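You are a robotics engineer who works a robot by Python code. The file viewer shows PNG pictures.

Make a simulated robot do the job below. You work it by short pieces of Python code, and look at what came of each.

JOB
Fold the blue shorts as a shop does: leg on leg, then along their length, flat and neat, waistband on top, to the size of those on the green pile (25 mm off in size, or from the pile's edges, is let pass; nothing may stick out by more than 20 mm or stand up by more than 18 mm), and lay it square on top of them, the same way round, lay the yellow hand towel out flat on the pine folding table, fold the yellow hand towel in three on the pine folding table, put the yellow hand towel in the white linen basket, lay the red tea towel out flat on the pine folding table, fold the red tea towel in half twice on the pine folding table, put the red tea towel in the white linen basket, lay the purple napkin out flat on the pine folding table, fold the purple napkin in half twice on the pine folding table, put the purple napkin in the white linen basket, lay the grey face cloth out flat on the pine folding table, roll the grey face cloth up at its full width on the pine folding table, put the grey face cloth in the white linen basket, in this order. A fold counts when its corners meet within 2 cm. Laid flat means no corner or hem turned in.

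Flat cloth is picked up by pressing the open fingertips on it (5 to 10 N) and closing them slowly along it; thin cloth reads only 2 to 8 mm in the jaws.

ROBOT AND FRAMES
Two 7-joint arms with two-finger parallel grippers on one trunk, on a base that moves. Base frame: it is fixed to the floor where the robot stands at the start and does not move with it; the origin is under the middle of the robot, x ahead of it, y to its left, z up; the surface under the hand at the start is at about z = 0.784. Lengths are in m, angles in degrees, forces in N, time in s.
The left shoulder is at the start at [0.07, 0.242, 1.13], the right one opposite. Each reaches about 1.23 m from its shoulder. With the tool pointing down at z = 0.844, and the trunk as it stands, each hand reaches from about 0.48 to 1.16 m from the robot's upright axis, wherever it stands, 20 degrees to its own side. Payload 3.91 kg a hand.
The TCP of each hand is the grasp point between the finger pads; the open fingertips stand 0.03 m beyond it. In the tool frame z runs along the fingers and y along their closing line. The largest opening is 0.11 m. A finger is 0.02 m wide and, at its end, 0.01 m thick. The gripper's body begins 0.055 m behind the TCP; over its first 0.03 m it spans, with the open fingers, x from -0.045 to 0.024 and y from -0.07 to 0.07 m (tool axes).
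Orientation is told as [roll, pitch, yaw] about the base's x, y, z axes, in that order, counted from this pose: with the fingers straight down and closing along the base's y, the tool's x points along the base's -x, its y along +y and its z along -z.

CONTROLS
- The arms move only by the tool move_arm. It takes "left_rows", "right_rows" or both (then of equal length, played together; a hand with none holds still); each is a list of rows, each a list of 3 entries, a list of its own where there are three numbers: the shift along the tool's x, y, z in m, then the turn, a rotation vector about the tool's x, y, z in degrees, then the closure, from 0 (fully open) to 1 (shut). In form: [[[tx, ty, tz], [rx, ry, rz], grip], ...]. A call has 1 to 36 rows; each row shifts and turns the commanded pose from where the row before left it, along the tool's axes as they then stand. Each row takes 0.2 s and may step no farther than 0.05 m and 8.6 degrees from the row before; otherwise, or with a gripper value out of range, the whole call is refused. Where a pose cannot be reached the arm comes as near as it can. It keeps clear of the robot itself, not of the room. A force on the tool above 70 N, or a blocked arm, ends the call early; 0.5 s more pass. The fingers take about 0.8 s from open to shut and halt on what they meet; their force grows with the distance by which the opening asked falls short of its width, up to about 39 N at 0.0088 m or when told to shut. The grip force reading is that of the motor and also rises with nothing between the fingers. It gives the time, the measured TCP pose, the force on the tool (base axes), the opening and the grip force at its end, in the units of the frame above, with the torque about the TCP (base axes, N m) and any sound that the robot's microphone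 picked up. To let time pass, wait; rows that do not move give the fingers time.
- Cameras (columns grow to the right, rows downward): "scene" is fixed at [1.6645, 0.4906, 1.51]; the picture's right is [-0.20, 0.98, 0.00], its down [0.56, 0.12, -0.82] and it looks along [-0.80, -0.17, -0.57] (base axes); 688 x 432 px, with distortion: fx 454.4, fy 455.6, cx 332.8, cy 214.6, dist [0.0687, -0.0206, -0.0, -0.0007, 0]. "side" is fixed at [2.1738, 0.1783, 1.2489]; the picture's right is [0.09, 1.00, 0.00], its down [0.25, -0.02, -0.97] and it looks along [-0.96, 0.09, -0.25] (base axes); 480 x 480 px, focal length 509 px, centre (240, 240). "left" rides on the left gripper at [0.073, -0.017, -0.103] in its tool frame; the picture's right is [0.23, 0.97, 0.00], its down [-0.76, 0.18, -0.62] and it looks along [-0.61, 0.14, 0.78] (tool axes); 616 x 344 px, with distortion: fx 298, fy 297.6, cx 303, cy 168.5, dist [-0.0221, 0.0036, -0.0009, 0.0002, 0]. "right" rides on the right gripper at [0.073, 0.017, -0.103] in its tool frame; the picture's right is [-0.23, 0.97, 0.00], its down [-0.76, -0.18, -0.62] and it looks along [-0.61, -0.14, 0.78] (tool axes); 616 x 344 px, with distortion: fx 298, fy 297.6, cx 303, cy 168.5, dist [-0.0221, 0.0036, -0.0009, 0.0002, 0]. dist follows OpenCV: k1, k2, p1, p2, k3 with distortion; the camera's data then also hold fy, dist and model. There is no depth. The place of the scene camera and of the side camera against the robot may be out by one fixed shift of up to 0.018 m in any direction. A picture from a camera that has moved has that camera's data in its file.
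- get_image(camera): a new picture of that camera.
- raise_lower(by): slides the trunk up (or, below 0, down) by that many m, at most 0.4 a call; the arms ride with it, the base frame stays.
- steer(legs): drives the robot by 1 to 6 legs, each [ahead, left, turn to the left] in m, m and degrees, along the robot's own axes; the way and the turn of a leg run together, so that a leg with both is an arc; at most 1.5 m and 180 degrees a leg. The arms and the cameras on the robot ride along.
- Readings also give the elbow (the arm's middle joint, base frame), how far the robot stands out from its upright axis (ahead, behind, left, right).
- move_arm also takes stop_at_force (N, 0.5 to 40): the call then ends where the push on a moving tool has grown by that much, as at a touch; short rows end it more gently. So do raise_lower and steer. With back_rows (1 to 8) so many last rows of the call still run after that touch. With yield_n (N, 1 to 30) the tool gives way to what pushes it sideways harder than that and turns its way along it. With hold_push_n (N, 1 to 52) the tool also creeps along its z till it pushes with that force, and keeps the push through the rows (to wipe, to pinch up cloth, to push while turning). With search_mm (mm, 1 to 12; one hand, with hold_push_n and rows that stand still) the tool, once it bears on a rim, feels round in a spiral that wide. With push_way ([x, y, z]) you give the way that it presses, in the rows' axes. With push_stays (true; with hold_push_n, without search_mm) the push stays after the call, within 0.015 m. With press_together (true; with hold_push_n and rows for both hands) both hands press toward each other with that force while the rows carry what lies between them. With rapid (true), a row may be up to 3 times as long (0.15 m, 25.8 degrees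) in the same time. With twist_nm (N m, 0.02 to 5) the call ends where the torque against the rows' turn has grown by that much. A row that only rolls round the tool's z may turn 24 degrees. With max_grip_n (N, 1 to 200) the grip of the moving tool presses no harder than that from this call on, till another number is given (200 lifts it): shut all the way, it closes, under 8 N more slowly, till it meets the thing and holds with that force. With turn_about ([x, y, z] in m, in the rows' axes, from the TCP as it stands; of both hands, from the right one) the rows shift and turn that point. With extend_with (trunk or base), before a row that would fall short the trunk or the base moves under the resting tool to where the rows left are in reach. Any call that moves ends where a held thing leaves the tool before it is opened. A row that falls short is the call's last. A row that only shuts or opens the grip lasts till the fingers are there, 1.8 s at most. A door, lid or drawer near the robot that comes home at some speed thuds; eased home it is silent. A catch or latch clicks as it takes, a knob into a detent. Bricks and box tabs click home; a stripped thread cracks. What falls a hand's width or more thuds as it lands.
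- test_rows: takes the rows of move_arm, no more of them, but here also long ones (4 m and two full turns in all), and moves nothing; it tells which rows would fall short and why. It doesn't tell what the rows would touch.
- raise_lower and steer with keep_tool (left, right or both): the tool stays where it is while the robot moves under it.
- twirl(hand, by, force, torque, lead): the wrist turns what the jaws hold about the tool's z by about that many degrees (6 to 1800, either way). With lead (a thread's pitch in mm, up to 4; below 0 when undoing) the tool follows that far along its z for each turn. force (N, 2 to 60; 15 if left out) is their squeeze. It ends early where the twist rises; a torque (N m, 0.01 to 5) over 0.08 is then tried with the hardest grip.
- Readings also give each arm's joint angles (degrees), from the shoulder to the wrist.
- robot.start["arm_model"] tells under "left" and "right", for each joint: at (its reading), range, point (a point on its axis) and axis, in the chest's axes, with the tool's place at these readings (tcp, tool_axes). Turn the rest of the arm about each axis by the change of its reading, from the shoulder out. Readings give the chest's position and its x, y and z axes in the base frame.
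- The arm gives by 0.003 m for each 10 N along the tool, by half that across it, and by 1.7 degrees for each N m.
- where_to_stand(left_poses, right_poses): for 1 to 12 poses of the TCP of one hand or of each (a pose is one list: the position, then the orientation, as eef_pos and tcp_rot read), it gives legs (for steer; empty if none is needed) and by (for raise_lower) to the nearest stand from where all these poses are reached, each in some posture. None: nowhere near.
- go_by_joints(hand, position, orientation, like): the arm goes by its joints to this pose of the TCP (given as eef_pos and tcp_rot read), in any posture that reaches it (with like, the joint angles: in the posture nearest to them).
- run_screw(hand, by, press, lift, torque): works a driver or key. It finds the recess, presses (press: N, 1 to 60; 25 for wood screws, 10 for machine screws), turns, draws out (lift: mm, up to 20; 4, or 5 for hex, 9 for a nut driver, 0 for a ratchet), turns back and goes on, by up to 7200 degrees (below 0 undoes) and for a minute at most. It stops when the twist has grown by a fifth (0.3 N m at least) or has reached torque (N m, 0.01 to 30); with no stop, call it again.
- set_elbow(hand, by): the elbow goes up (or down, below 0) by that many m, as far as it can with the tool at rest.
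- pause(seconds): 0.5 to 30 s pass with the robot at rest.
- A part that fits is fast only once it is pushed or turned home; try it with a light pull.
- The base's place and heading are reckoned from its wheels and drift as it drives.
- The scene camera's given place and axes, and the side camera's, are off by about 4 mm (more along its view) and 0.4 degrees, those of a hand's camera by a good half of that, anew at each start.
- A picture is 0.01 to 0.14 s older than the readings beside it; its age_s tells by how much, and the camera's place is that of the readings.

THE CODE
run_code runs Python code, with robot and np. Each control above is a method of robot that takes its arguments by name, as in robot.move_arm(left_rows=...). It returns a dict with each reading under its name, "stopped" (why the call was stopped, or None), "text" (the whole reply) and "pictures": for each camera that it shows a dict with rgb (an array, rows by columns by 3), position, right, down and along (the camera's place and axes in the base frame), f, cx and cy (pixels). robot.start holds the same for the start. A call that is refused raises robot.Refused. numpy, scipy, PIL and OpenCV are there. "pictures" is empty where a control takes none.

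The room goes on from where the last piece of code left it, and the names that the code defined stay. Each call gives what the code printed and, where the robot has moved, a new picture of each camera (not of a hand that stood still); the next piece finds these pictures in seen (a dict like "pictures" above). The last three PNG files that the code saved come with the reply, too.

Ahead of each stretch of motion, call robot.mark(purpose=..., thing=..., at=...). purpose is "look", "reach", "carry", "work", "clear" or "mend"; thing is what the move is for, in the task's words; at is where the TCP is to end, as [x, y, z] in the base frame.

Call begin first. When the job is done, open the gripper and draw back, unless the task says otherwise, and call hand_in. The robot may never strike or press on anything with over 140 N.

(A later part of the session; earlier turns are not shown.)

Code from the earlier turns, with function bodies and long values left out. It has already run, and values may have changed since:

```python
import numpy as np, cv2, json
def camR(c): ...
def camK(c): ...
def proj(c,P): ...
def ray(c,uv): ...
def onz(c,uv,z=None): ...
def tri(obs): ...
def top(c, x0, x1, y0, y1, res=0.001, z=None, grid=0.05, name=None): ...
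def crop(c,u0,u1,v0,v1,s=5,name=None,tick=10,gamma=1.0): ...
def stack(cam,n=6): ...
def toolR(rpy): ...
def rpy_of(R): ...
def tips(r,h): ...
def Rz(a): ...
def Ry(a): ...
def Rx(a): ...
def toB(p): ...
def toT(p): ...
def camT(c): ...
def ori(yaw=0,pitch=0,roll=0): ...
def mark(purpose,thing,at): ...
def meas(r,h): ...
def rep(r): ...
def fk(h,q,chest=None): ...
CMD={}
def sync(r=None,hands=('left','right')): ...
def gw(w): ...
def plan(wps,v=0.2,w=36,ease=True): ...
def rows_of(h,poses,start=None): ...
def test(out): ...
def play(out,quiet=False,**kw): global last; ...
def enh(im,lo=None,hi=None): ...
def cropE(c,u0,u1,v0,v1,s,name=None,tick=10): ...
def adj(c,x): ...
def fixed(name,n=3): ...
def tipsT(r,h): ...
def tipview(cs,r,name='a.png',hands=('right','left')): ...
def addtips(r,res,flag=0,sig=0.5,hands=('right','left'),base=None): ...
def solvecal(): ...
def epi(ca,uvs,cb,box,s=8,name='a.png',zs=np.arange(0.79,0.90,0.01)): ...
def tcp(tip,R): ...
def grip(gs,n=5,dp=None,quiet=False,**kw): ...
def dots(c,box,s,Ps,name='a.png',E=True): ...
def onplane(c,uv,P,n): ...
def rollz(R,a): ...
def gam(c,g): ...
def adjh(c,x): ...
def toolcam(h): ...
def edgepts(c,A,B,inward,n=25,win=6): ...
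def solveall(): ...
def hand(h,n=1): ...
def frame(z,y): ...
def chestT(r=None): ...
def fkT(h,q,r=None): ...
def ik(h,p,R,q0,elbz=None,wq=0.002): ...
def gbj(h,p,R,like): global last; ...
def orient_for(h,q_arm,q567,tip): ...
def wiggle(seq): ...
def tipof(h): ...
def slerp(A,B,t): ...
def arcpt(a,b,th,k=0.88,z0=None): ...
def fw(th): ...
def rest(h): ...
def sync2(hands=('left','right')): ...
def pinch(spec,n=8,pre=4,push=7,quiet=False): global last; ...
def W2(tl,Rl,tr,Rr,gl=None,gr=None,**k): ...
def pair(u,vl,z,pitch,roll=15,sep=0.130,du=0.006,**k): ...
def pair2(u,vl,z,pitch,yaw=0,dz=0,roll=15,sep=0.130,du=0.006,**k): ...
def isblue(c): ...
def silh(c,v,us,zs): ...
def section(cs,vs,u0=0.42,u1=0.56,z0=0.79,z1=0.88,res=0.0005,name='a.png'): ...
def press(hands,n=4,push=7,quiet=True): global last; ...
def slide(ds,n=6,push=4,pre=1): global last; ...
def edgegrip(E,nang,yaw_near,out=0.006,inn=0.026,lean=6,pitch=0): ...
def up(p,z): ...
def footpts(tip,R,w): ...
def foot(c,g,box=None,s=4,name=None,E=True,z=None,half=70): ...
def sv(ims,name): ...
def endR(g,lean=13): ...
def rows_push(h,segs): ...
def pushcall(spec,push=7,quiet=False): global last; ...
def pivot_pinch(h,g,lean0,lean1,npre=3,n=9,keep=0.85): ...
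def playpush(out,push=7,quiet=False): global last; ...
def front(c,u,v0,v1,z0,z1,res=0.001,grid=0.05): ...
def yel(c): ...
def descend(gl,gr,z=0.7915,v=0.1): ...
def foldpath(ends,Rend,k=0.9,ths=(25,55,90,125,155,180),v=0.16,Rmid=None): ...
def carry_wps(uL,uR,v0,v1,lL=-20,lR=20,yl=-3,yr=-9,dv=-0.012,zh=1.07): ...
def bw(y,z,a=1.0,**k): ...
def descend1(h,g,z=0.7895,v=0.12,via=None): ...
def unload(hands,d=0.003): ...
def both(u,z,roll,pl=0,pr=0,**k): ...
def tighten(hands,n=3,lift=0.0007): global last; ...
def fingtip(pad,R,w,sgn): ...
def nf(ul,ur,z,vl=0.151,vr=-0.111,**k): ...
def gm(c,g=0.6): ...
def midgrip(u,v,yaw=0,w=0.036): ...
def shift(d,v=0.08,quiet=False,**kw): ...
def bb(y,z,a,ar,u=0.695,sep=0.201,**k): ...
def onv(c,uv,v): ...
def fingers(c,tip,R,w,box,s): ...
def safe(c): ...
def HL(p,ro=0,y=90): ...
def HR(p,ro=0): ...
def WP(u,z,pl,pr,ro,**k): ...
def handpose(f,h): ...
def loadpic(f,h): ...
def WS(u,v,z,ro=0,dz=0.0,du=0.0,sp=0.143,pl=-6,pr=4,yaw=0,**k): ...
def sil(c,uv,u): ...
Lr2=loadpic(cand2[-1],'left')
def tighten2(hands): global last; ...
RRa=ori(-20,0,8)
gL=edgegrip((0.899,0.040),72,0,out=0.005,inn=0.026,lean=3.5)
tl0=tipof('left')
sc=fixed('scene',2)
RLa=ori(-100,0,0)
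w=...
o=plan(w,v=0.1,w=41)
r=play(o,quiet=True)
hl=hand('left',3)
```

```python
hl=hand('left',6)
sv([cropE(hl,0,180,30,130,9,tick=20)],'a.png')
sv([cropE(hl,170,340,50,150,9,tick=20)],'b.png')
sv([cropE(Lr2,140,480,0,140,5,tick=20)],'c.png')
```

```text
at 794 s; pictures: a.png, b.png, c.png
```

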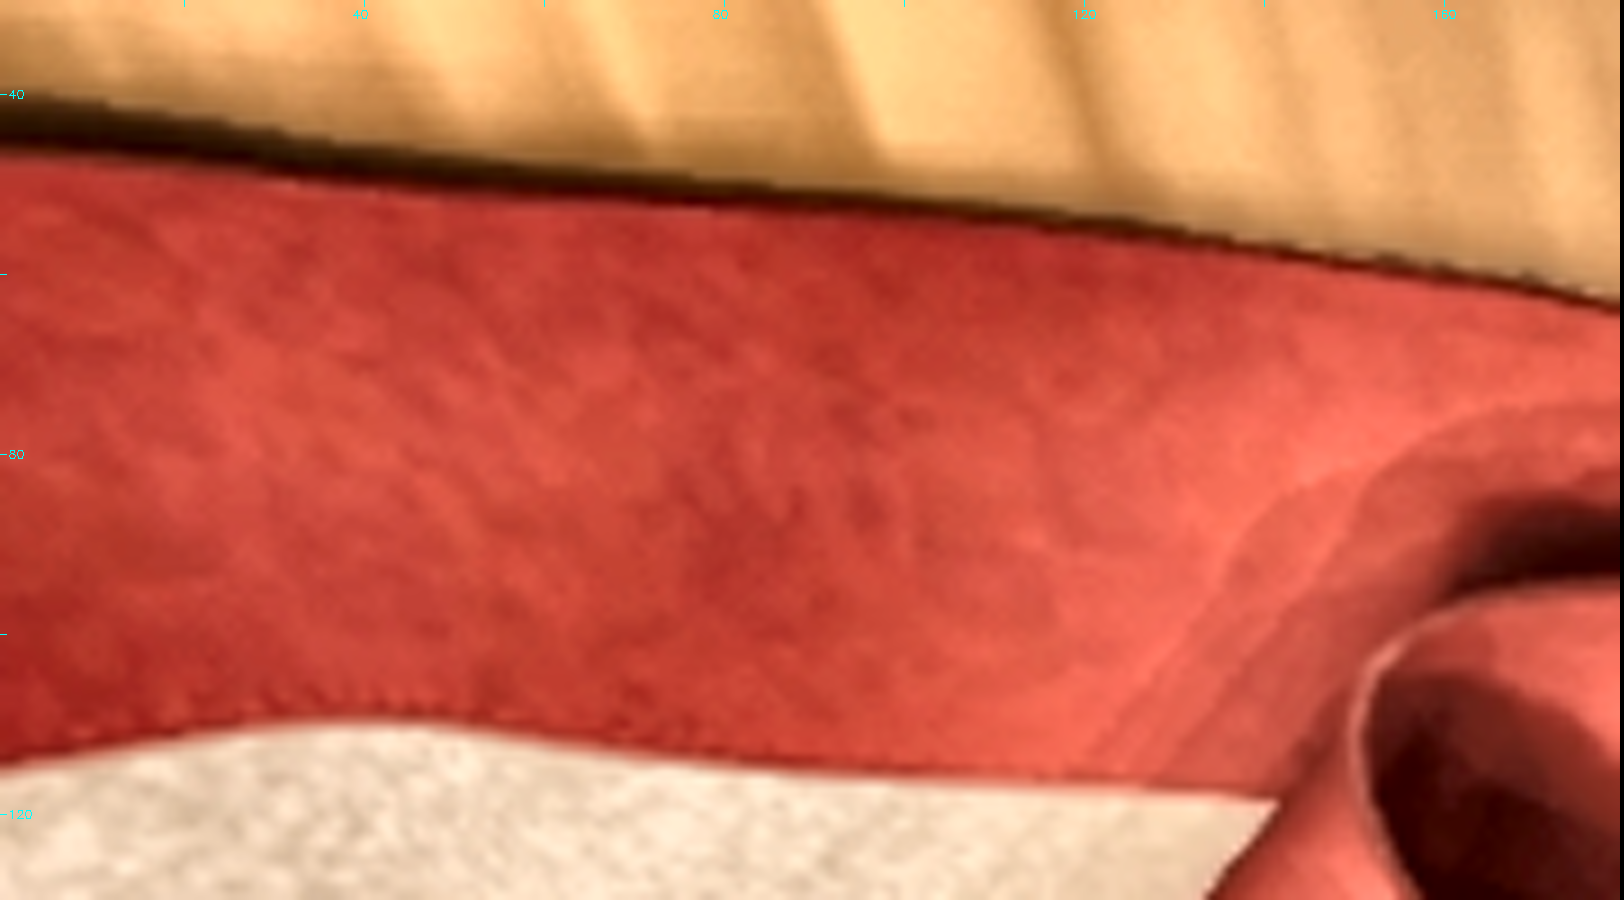

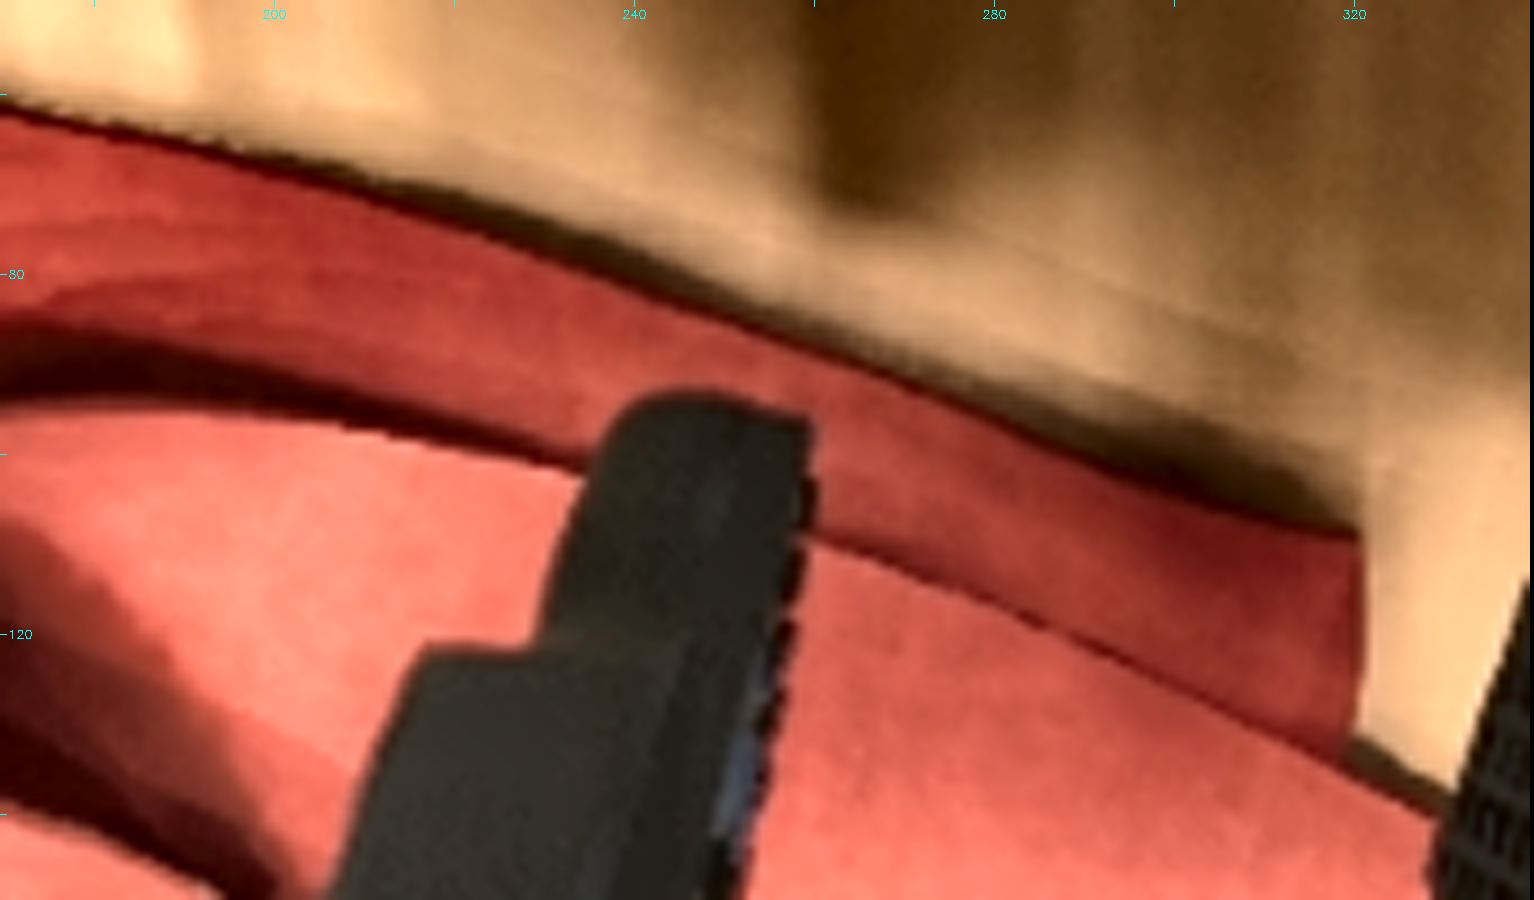

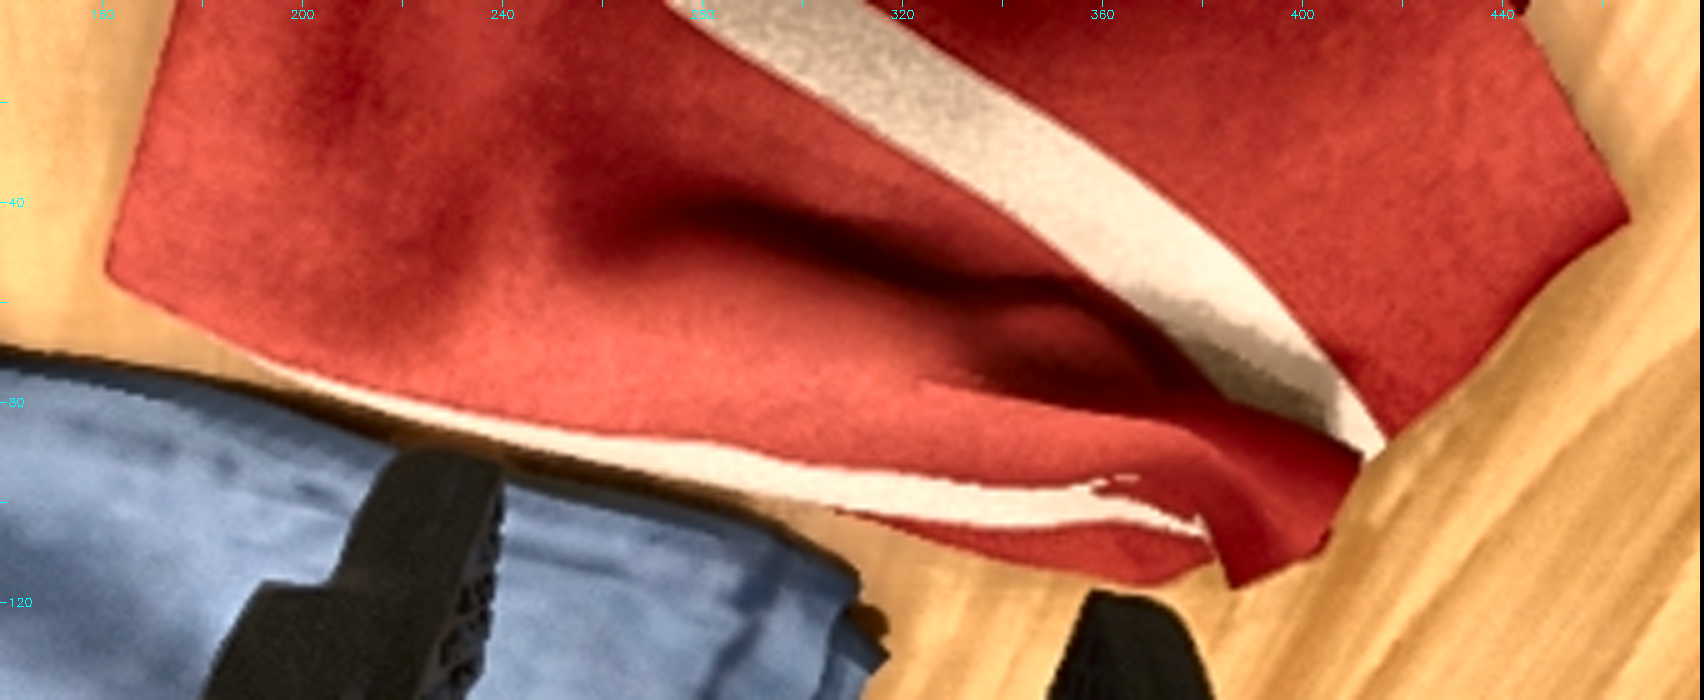

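```python
sc=fixed('scene',3)
sv([cropE(sc,310,370,240,280,12)],'b.png')
print(onz(sc,np.array([[341.5,269.3]]),0.787))
gL=edgegrip((0.9215,0.0045),62,0,out=0.005,inn=0.028,lean=0.5)
w=[{'left':(tcp([0.905,0.025,0.835],ori(-65,0,0)),ori(-65,0,0),gw(0.035))}]
o=descend1('left',gL,z=0.789,via=w); mark('mend','red tea towel',tcp(up(gL['tip'],0.788),gL['R'])); print(test(o)); r=play(o,quiet=True)
hl=hand('left',2); sv([cropE(hl,220,380,40,180,5,tick=20)],'a.png')
```

```text
[0.93573622 0.00142464 0.787     ]
every row is in reach
at 797 s; pictures: scene, left, side, b.png, a.png
```

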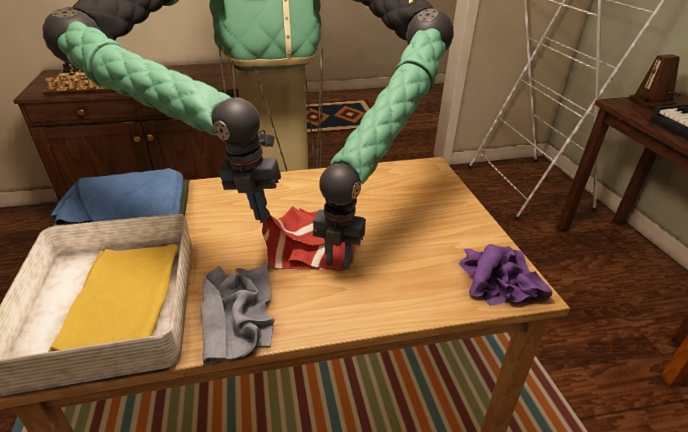

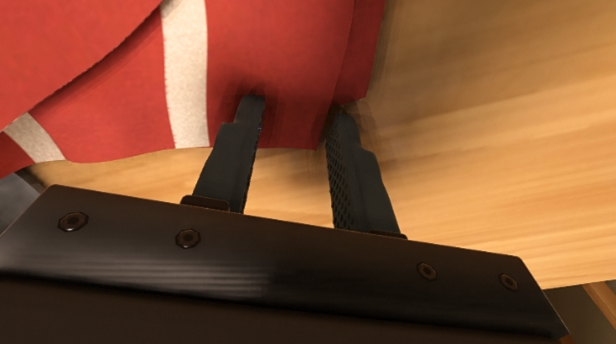

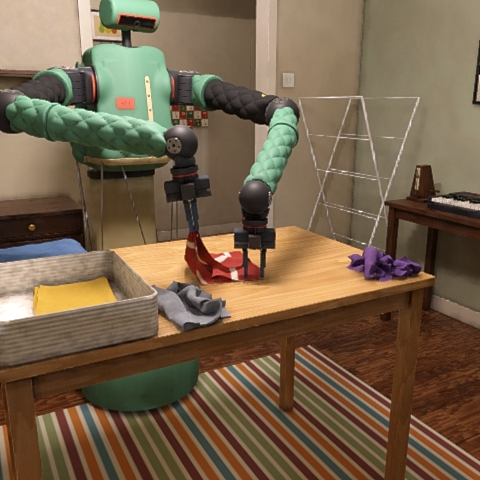

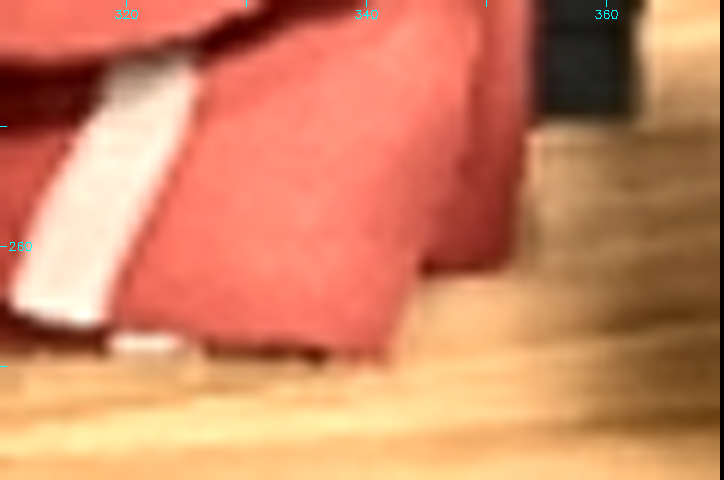

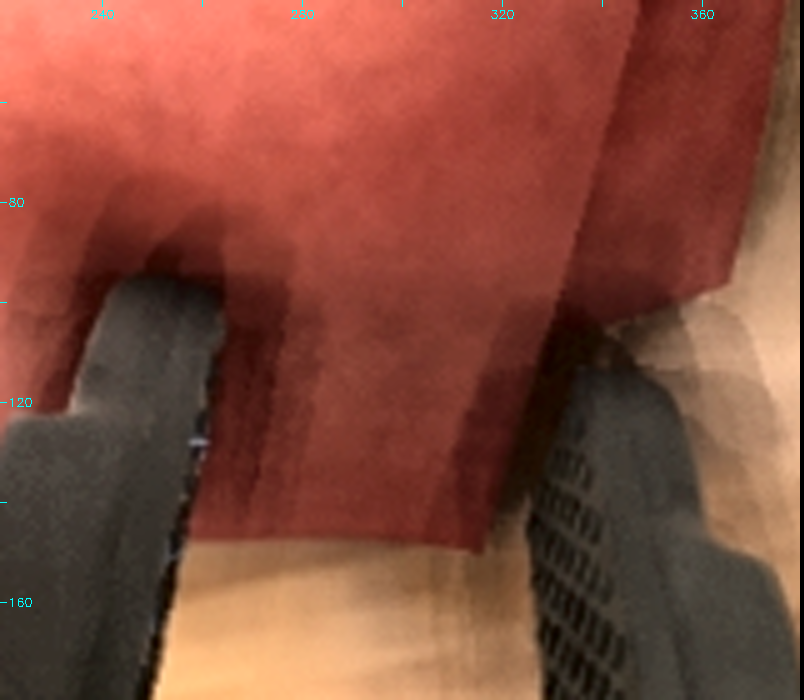

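```python
cL=onz(hl,np.array([[316,150.]]),0.788); print(cL)
r=playpush({'left':pivot_pinch('left',gL,0.5,1.0,npre=2,n=7,keep=0.9)},push=7)
if r['left_grasp_force']<22: tighten2(['left'])
tl0=tipof('left'); unload(['left'],0.002)
o=plan([{'left':(tcp(tl0+[-0.01,0.01,0.05],CMD['left'][1]),None,1.0)}],v=0.08); r=play(o)
hl=hand('left',2); hr=hand('right',2)
sv([cropE(hl,200,400,0,180,4,tick=20),cropE(hr,200,400,0,180,4,tick=20)],'a.png')
```

```text
[ 9.34391407e-01 -5.77589258e-05  7.88000000e-01]
t 799.4 stopped: None
L [ 0.9098 -0.0166  0.8177] ypr [-28.2  -0.1  -0.7] F [1.1 1.5 7.2] w 0.002 g 39.2 q [80, 17, -109, 62, 93, -66, 18] elb [0.57 0.29 1.2 ]
R [ 0.9019 -0.1762  0.9649] ypr [-19.9  -0.2   8. ] F [-0.1 -0.1  0.5] w 0.0016 g 38.9 q [80, 29, -91, 76, -94, 75, -112] elb [ 0.54 -0.54  1.22]
chest [-0.021 -0.078  1.31 ]
  > left joints allow a turn about the tool's z of: [190.0, -150.0]
  > stops so far: 2
left tip [ 0.9097 -0.0169  0.7877]
t 800.9 stopped: None
L [ 0.9    -0.0071  0.8672] ypr [-28.2  -0.1  -0.8] F [0.7 0.1 0.8] w 0.002 g 39.0 q [83, 20, -109, 68, 93, -68, 20] elb [0.57 0.32 1.24]
R [ 0.9019 -0.1764  0.9649] ypr [-19.9  -0.2   8. ] F [-0.2 -0.5 -0.4] w 0.0016 g 39.3 q [80, 29, -91, 76, -94, 75, -112] elb [ 0.54 -0.54  1.22]
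chest [-0.02  -0.078  1.31 ]
  > left joints allow a turn about the tool's z of: [190.0, -150.0]
  > stops so far: 2
at 801 s; pictures: scene, left, side, a.png
```

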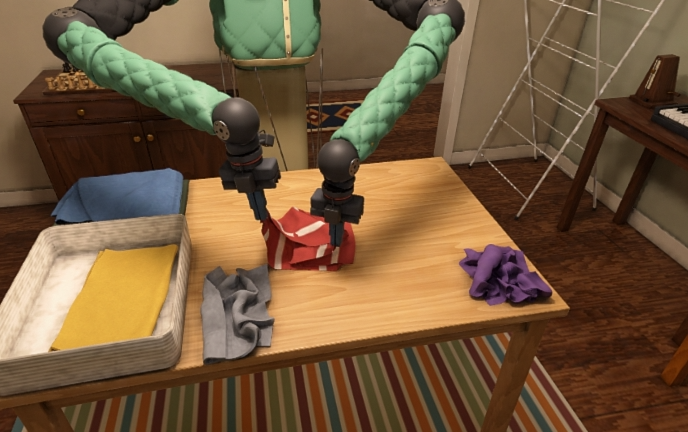

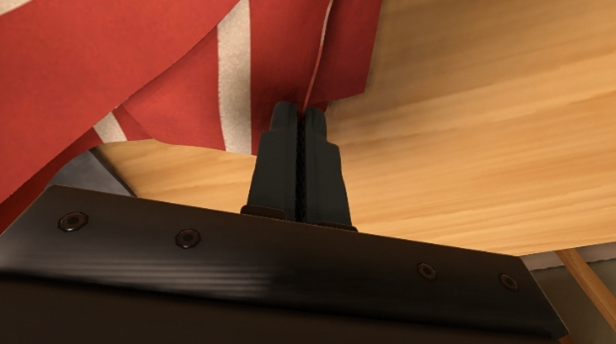

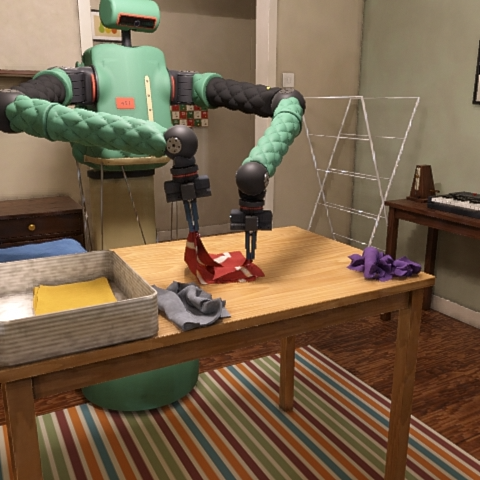

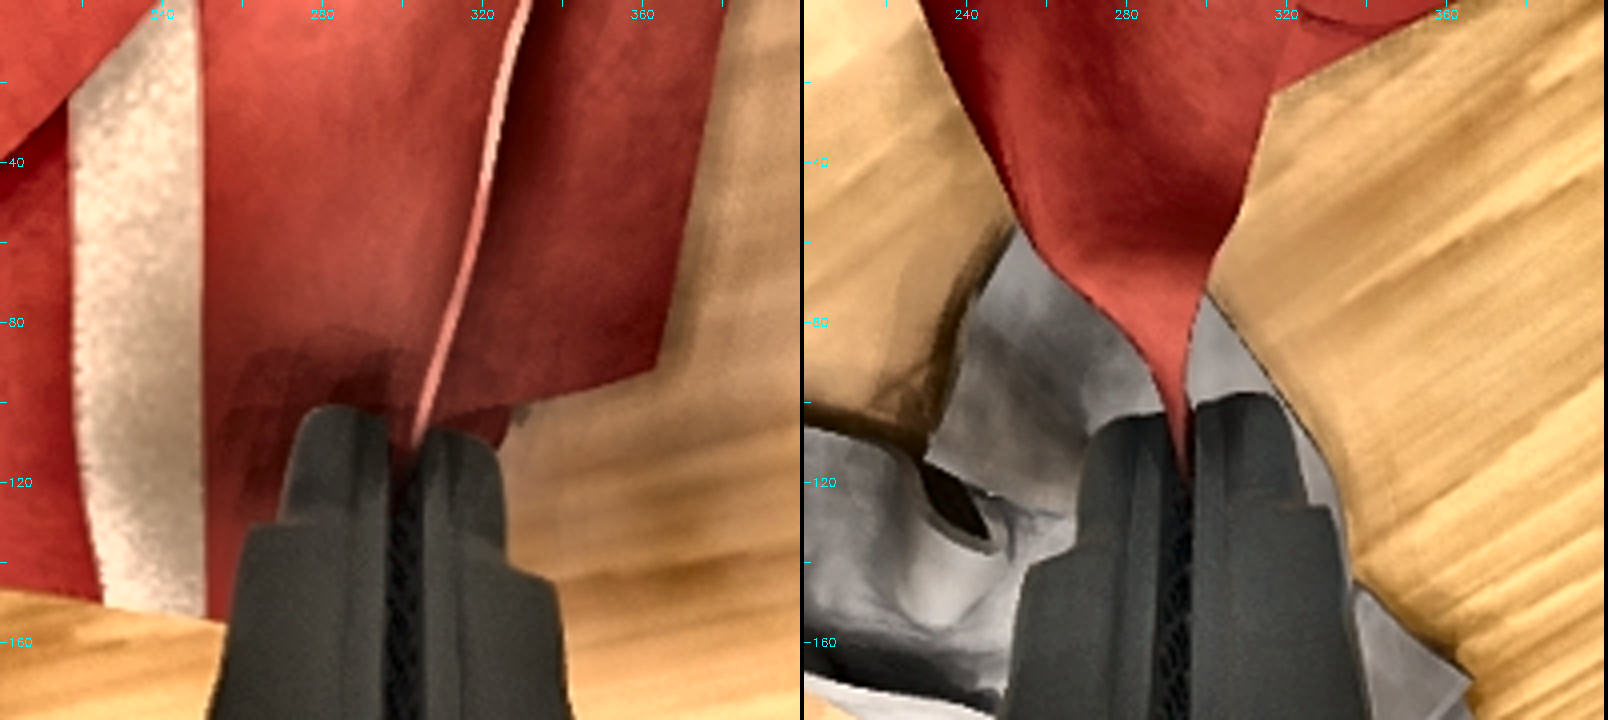

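```python
def WR(u,z,vc=-0.05,sp=0.438,ro=0,du=0,pl=0,**k):
    return W2([u,vc+sp/2,z],ori(90,pl,-ro),[u+du,vc-sp/2,z],ori(-90,pl,ro),1.0,1.0,**k)
w=[W2([0.87,0.03,0.95],ori(5,0,0),[0.87,-0.18,0.98],ori(-40,0,3),1.0,1.0),
   W2([0.83,0.10,1.08],ori(50,0,0),[0.83,-0.22,1.08],ori(-68,0,0),1.0,1.0),WR(0.81,1.16,sp=0.43,pl=8)]
o=plan(w,v=0.18,w=40); print(len(o['left']),test(o))
mark('work','red tea towel',tcp([0.81,-0.265,1.16],ori(-90,8,0))); r=play(o); robot.pause(seconds=2)
sc=fixed('scene',2); sd=fixed('side',2)
sv([cropE(sc,150,450,40,280,3),cropE(sd,90,330,90,290,3)],'a.png')
```

```text
16 every row is in reach
t 804.7 stopped: None
L [0.8095 0.1679 1.1879] ypr [90.2  8.1  0.4] F [ 0.4 -0.5 -0.3] w 0.002 g 39.2 q [106, 46, -106, 94, 107, -80, 135] elb [0.44 0.53 1.41]
R [ 0.8098 -0.2698  1.1898] ypr [-89.6   8.1   0. ] F [-0.3 -0.3 -0.8] w 0.0018 g 39.3 q [91, 43, -85, 94, -84, 90, -39] elb [ 0.48 -0.66  1.32]
chest [-0.02  -0.078  1.311]
  > left joints allow a turn about the tool's z of: [310.0, -40.0]
  > right joints allow a turn about the tool's z of: [210.0, -130.0]
  > stops so far: 2
at 807 s; pictures: scene, right, left, side, a.png
```

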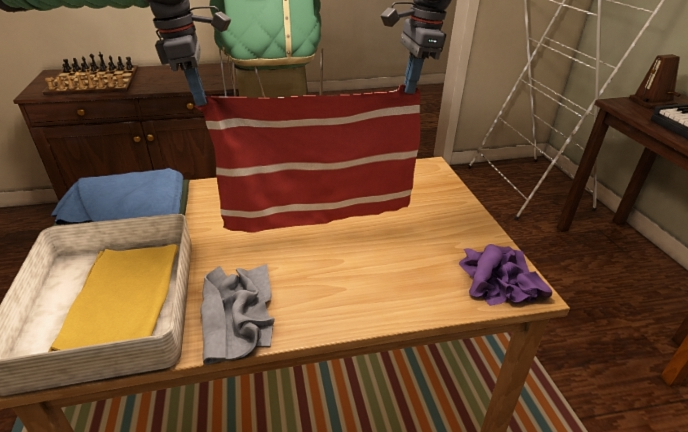

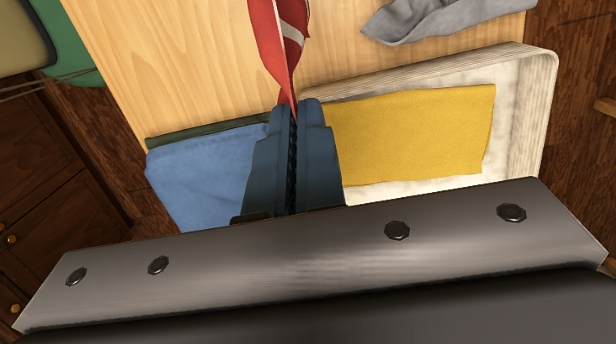

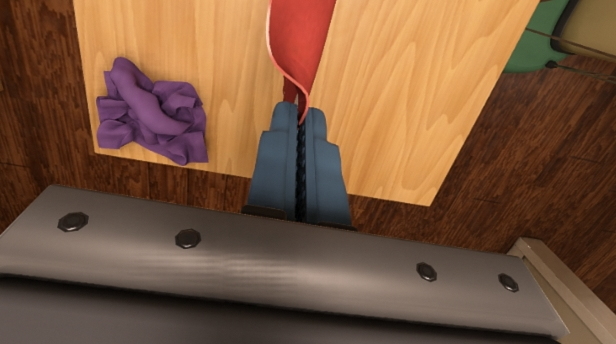

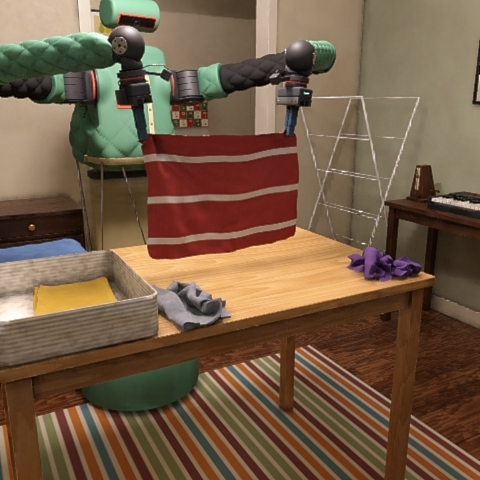

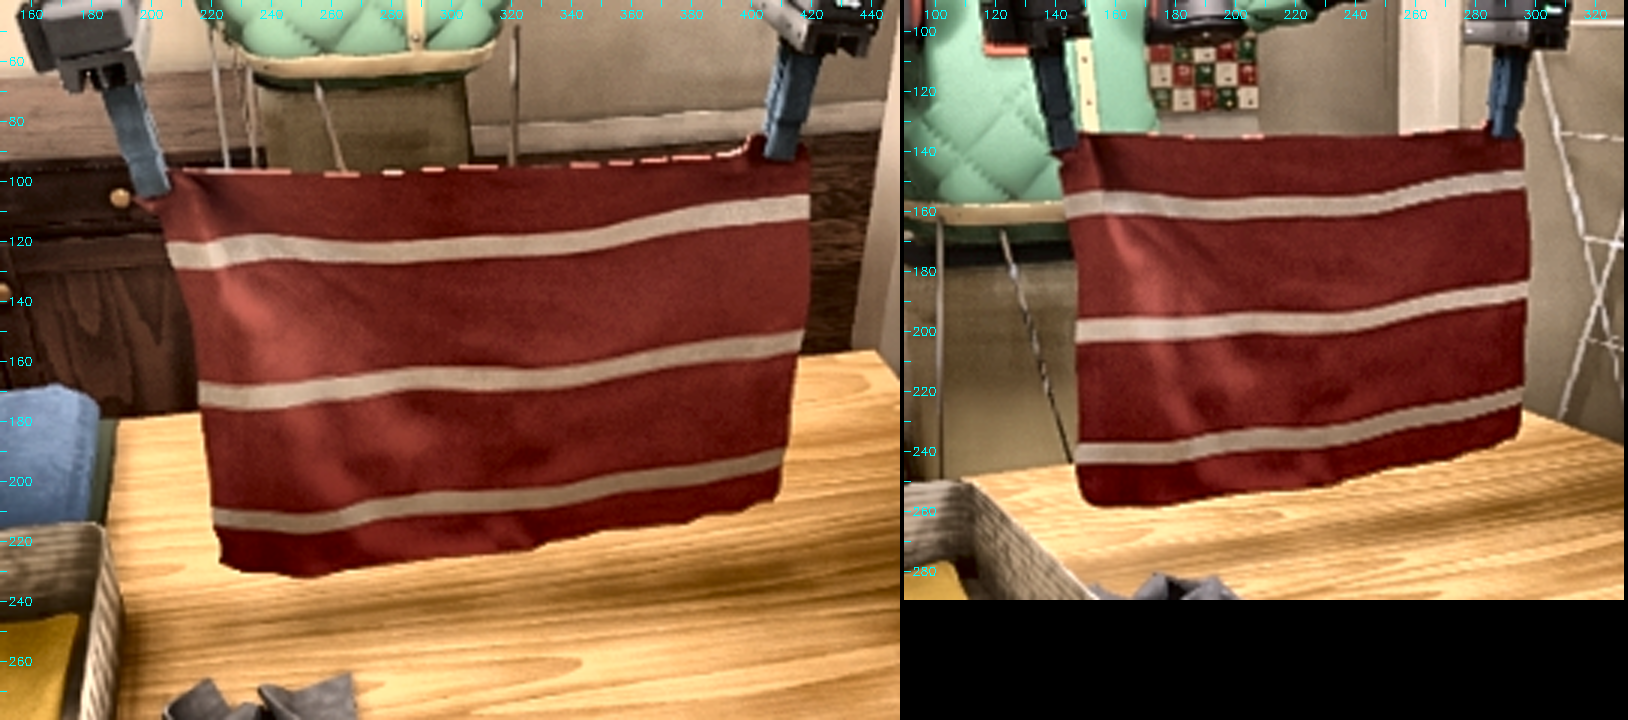

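```python
w=[WR(0.815,1.125,sp=0.436,pl=6),WR(0.765,1.085,sp=0.436,pl=5),WR(0.66,1.005,sp=0.436,pl=4),WR(0.535,0.905,sp=0.436,pl=3,ro=-8)]
o=plan(w,v=0.13); print(len(o['left']),test(o))
mark('work','red tea towel',tcp([0.535,-0.268,0.905],ori(-90,3,-8))); r=play(o)
sc=fixed('scene',4); hl=hand('left',1); hr=hand('right',1)
sv([cropE(sc,170,430,120,270,5)],'a.png')
sv([top(sc,0.55,0.87,-0.33,0.23,0.0004,z=0.786,grid=0.02)],'b.png')
```

```text
16 every row is in reach
t 811.4 stopped: None
L [0.5383 0.1683 0.9365] ypr [90.4  3.5  8.1] F [-0.8 -0.1  0.5] w 0.002 g 39.1 q [95, 56, -120, 125, 87, -68, 156] elb [0.38 0.6  1.32]
R [ 0.5382 -0.2718  0.9353] ypr [-89.8   3.2  -8.1] F [-0.  -0.1  0.3] w 0.0018 g 39.1 q [76, 55, -96, 125, -98, 80, -20] elb [ 0.39 -0.74  1.21]
chest [-0.024 -0.078  1.306]
  > left joints allow a turn about the tool's z of: [320.0, -10.0]
  > right joints allow a turn about the tool's z of: [190.0, -150.0]
  > stops so far: 2
  ! off right [-0.0009 -0.0023  0.0006] 0.3
at 812 s; pictures: scene, right, left, side, a.png, b.png
```

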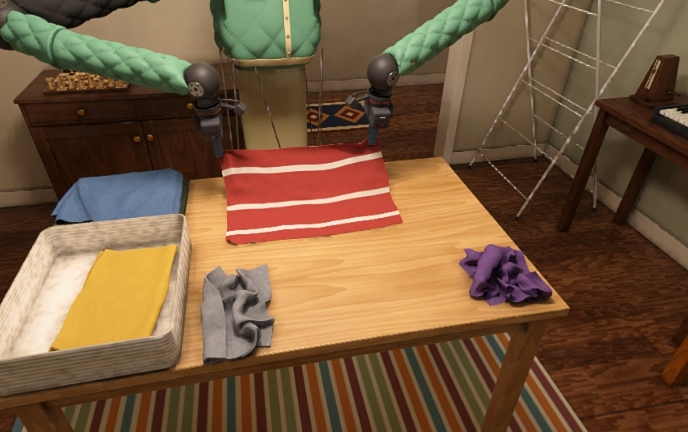

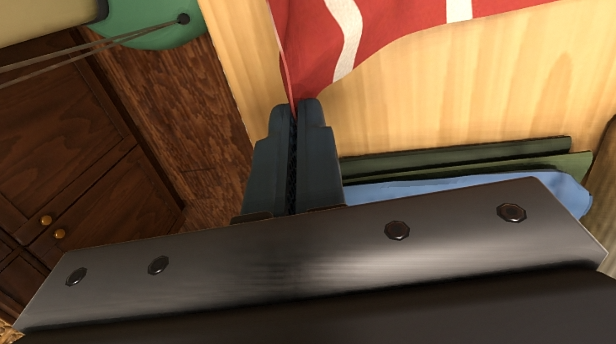

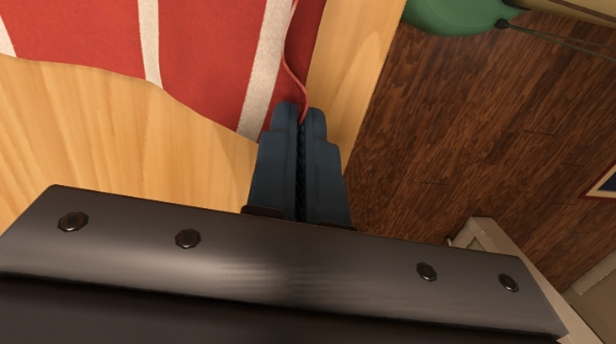

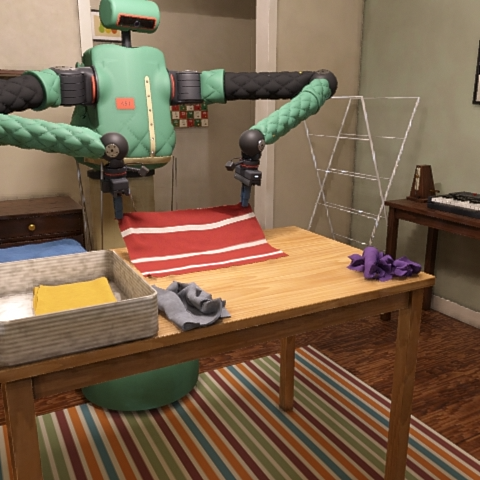

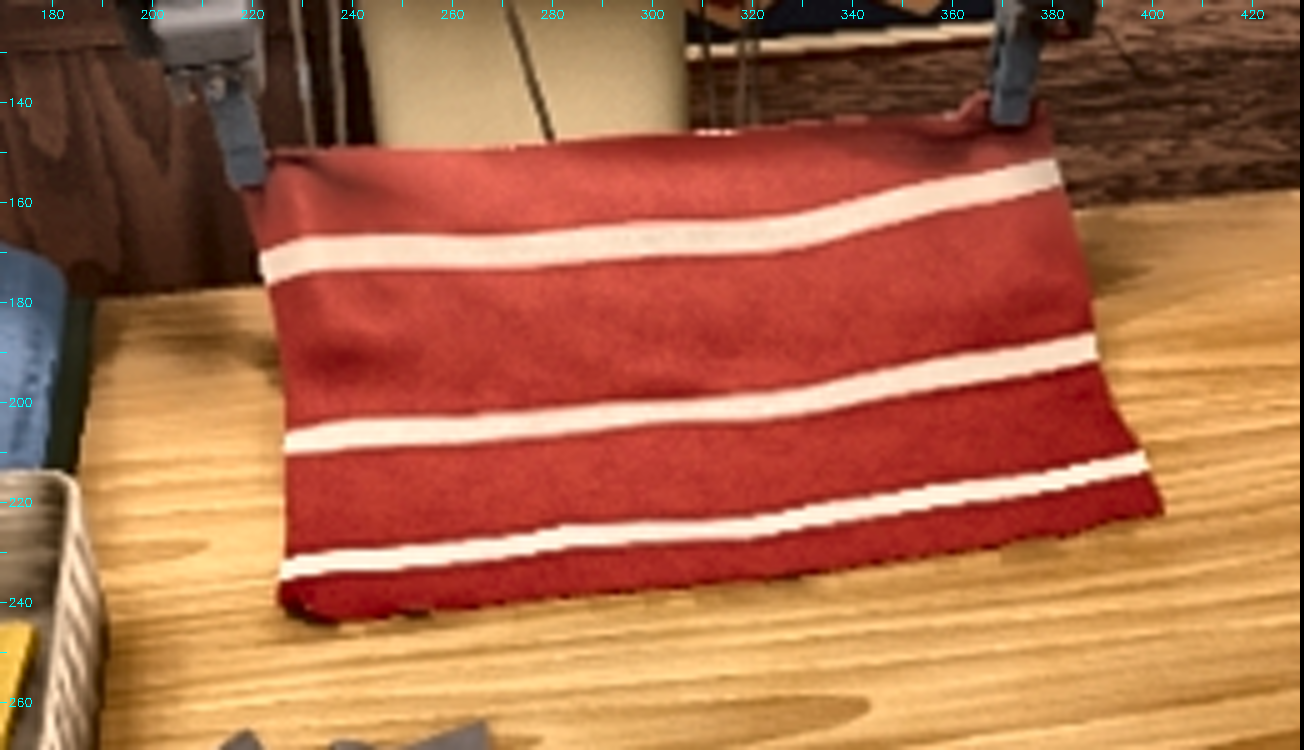

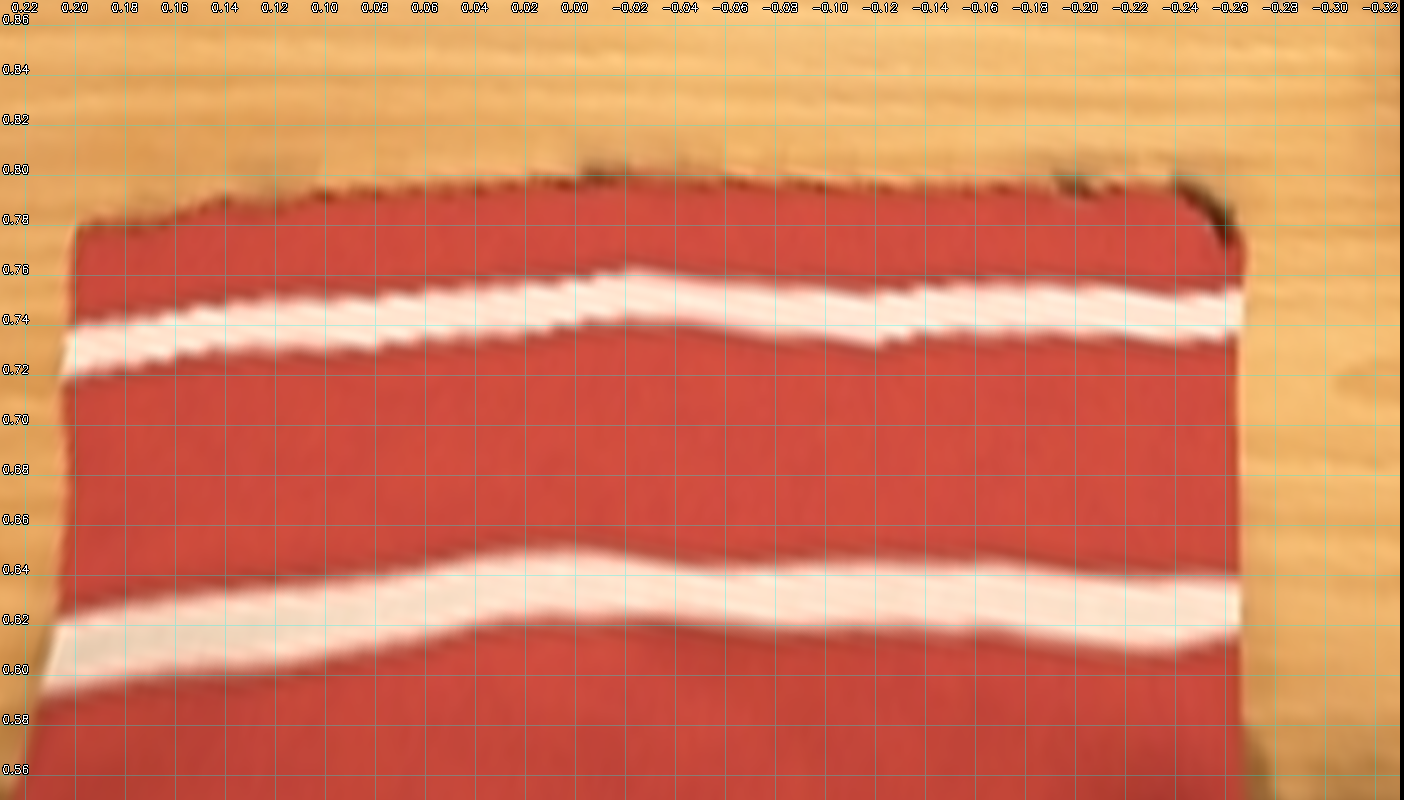

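```python
def WF(u,z,vc,ro,du,sp=0.435,**k): return WR(u,z,vc=vc,sp=sp,ro=ro,du=du,pl=0,**k)
w=[WF(0.61,0.92,-0.042,-5,0.006),WF(0.695,0.88,-0.035,-8,0.011),WF(0.745,0.822,-0.033,-10,0.013),WF(0.757,0.80,-0.033,-8,0.013,v=0.06)]
o=plan(w,v=0.12); print(len(o['left']),test(o))
mark('work','red tea towel',tcp([0.77,-0.25,0.80],ori(-90,0,-8))); r=play(o)
sc=fixed('scene',3); hl=hand('left',2); hr=hand('right',2)
sv([top(hl,0.70,0.83,0.13,0.25,0.0002,z=0.786,grid=0.01),top(hr,0.70,0.83,-0.32,-0.19,0.0002,z=0.786,grid=0.01)],'a.png')
sv([cropE(sc,190,430,170,270,6)],'b.png')
```

```text
14 every row is in reach
t 815.5 stopped: None
L [0.7589 0.1837 0.8286] ypr [90.4  0.4  8.2] F [-0.5  0.1  0.5] w 0.002 g 39.3 q [87, 40, -118, 89, 95, -65, 137] elb [0.49 0.49 1.26]
R [ 0.7733 -0.2538  0.8296] ypr [-89.6  -0.4  -8. ] F [0.3 0.2 0. ] w 0.0018 g 39.2 q [73, 37, -97, 87, -96, 78, -39] elb [ 0.49 -0.61  1.17]
chest [-0.02  -0.078  1.308]
  > left joints allow a turn about the tool's z of: [310.0, -30.0]
  > right joints allow a turn about the tool's z of: [210.0, -130.0]
  > stops so far: 2
  ! off left [-0.0023 -0.0008 -0.0011] 0.6
  ! off right [-0.0008 -0.0033 -0.0001] 0.6
at 816 s; pictures: scene, right, left, side, a.png, b.png
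```

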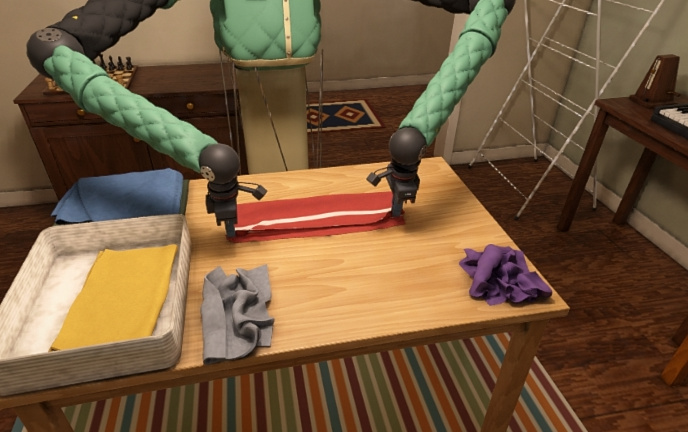

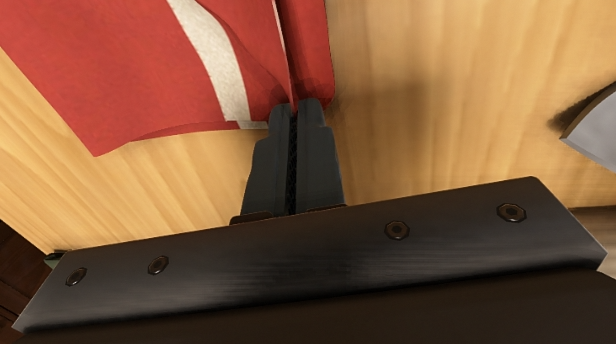

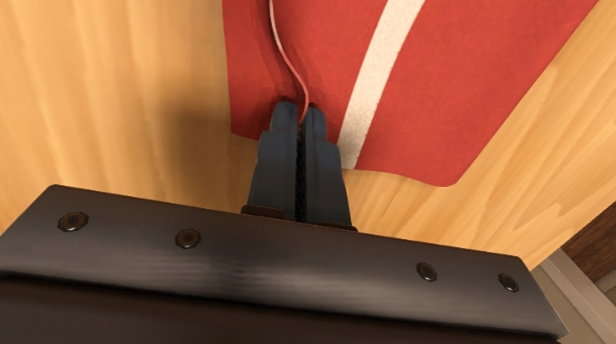

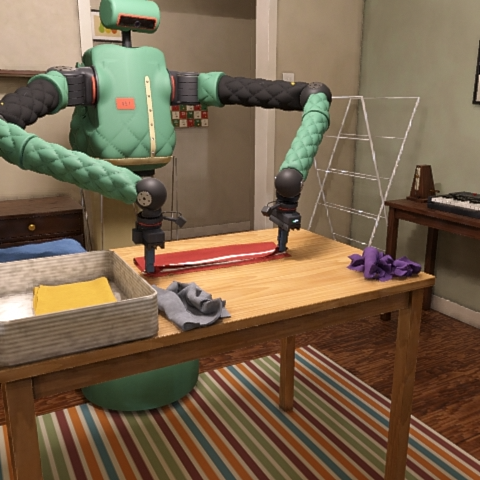

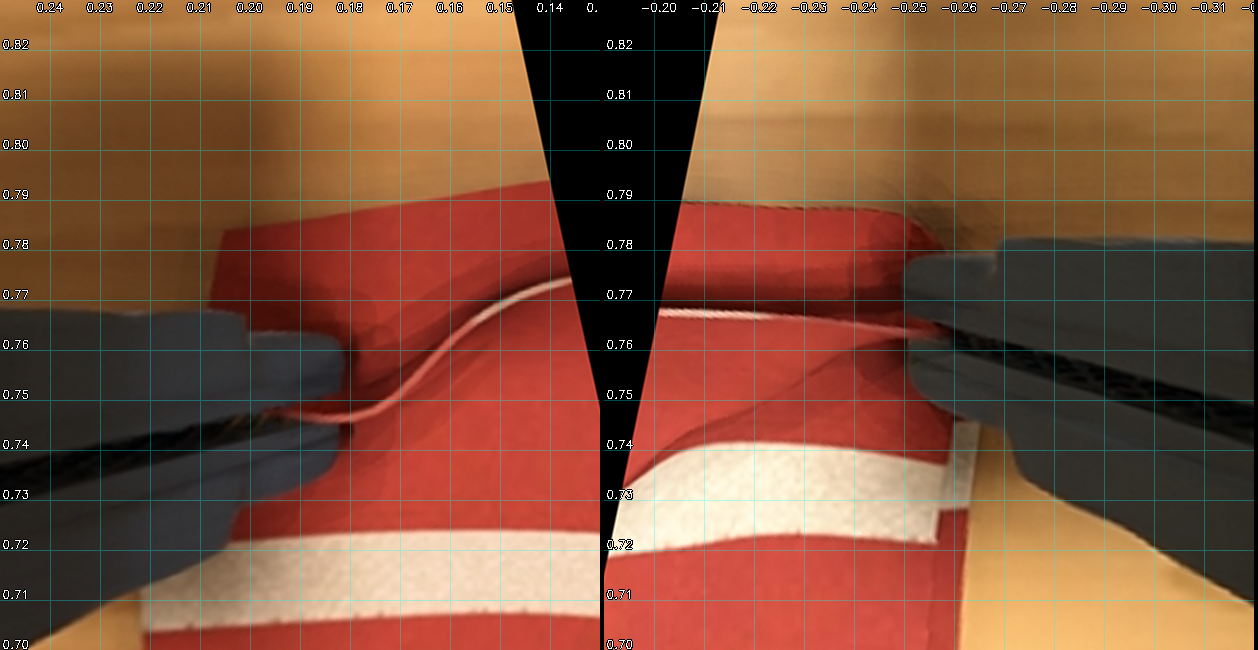

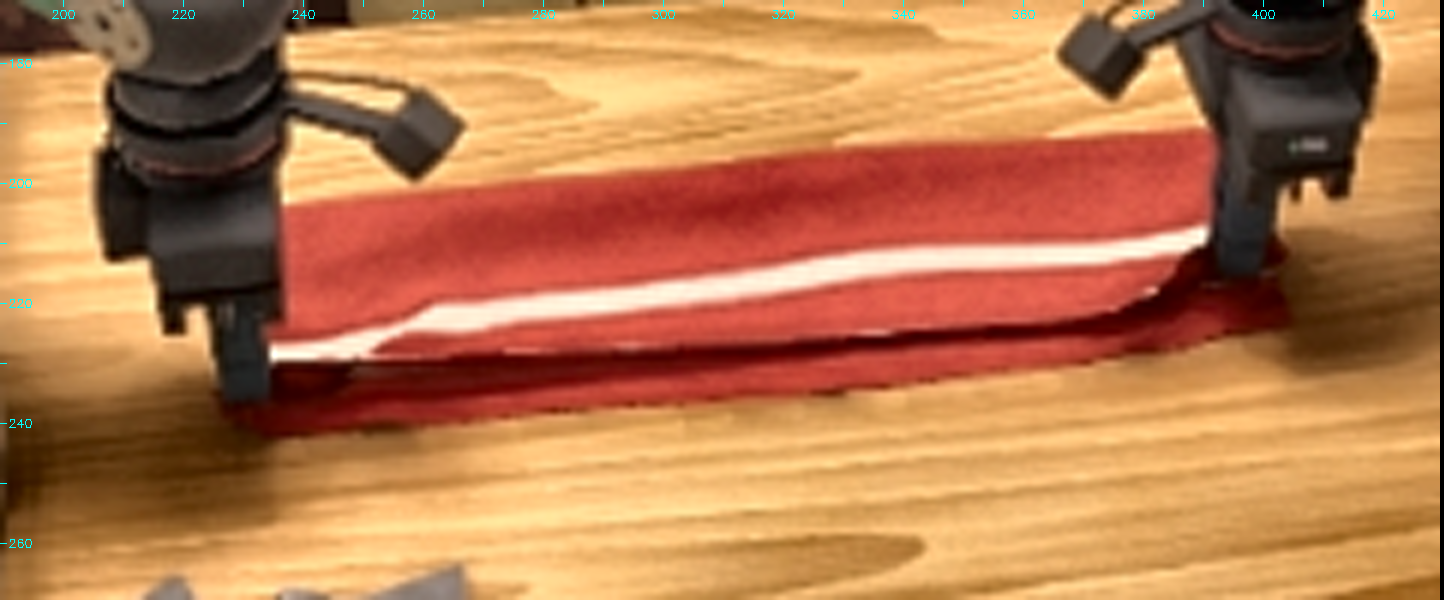

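```python
RL=ori(90,0,2); RR=ori(-90,0,-2)
tl=np.array([0.7595,0.186,0.7895]); tr=np.array([0.7665,-0.249,0.7885])
w=[W2(tl,RL,tr,RR,1.0,1.0,v=0.04),
   W2(tl+[0.004,0,0],RL,tr+[0.004,0,0],RR,gw(0.008),gw(0.008),n=1),
   W2(tl+[0.02,0,0.001],RL,tr+[0.02,0,0.001],RR,gw(0.04),gw(0.04),n=3),
   W2(tl+[0.026,0,0.02],RL,tr+[0.026,0,0.02],RR,gw(0.04),gw(0.04),v=0.06),
   W2(tl+[0.026,-0.01,0.05],RL,tr+[0.026,0.01,0.05],RR,gw(0.04),gw(0.04))]
o=plan(w,v=0.1); print(len(o['left']),test(o))
mark('clear','red tea towel',tcp(tr+[0.026,0.01,0.05],RR)); r=play(o)
sc=fixed('scene',3); hl=hand('left',2); hr=hand('right',2)
sv([enh(top(hl,0.70,0.83,0.13,0.25,0.0002,z=0.787,grid=0.01)),enh(top(hr,0.70,0.83,-0.32,-0.19,0.0002,z=0.787,grid=0.01))],'a.png')
sv([cropE(sc,190,430,170,270,6)],'b.png')
```

```text
10 every row is in reach
t 818.2 stopped: None
L [0.7835 0.1763 0.8679] ypr [90.3  0.2  2.3] F [ 0.3 -0.2 -0.3] w 0.0397 g 0.2 q [89, 41, -117, 91, 91, -64, 140] elb [0.48 0.49 1.28]
R [ 0.7949 -0.2407  0.8696] ypr [-89.8  -0.1  -1.7] F [-0.7 -0.2  0.6] w 0.0405 g 0.0 q [76, 37, -96, 89, -100, 77, -36] elb [ 0.5  -0.61  1.19]
chest [-0.02  -0.078  1.308]
  > left joints allow a turn about the tool's z of: [310.0, -30.0]
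  > right joints allow a turn about the tool's z of: [210.0, -130.0]
  > stops so far: 2
  ! off left [-0.003   0.0003 -0.0016] 0.5
at 818 s; pictures: scene, right, left, side, a.png, b.png
```

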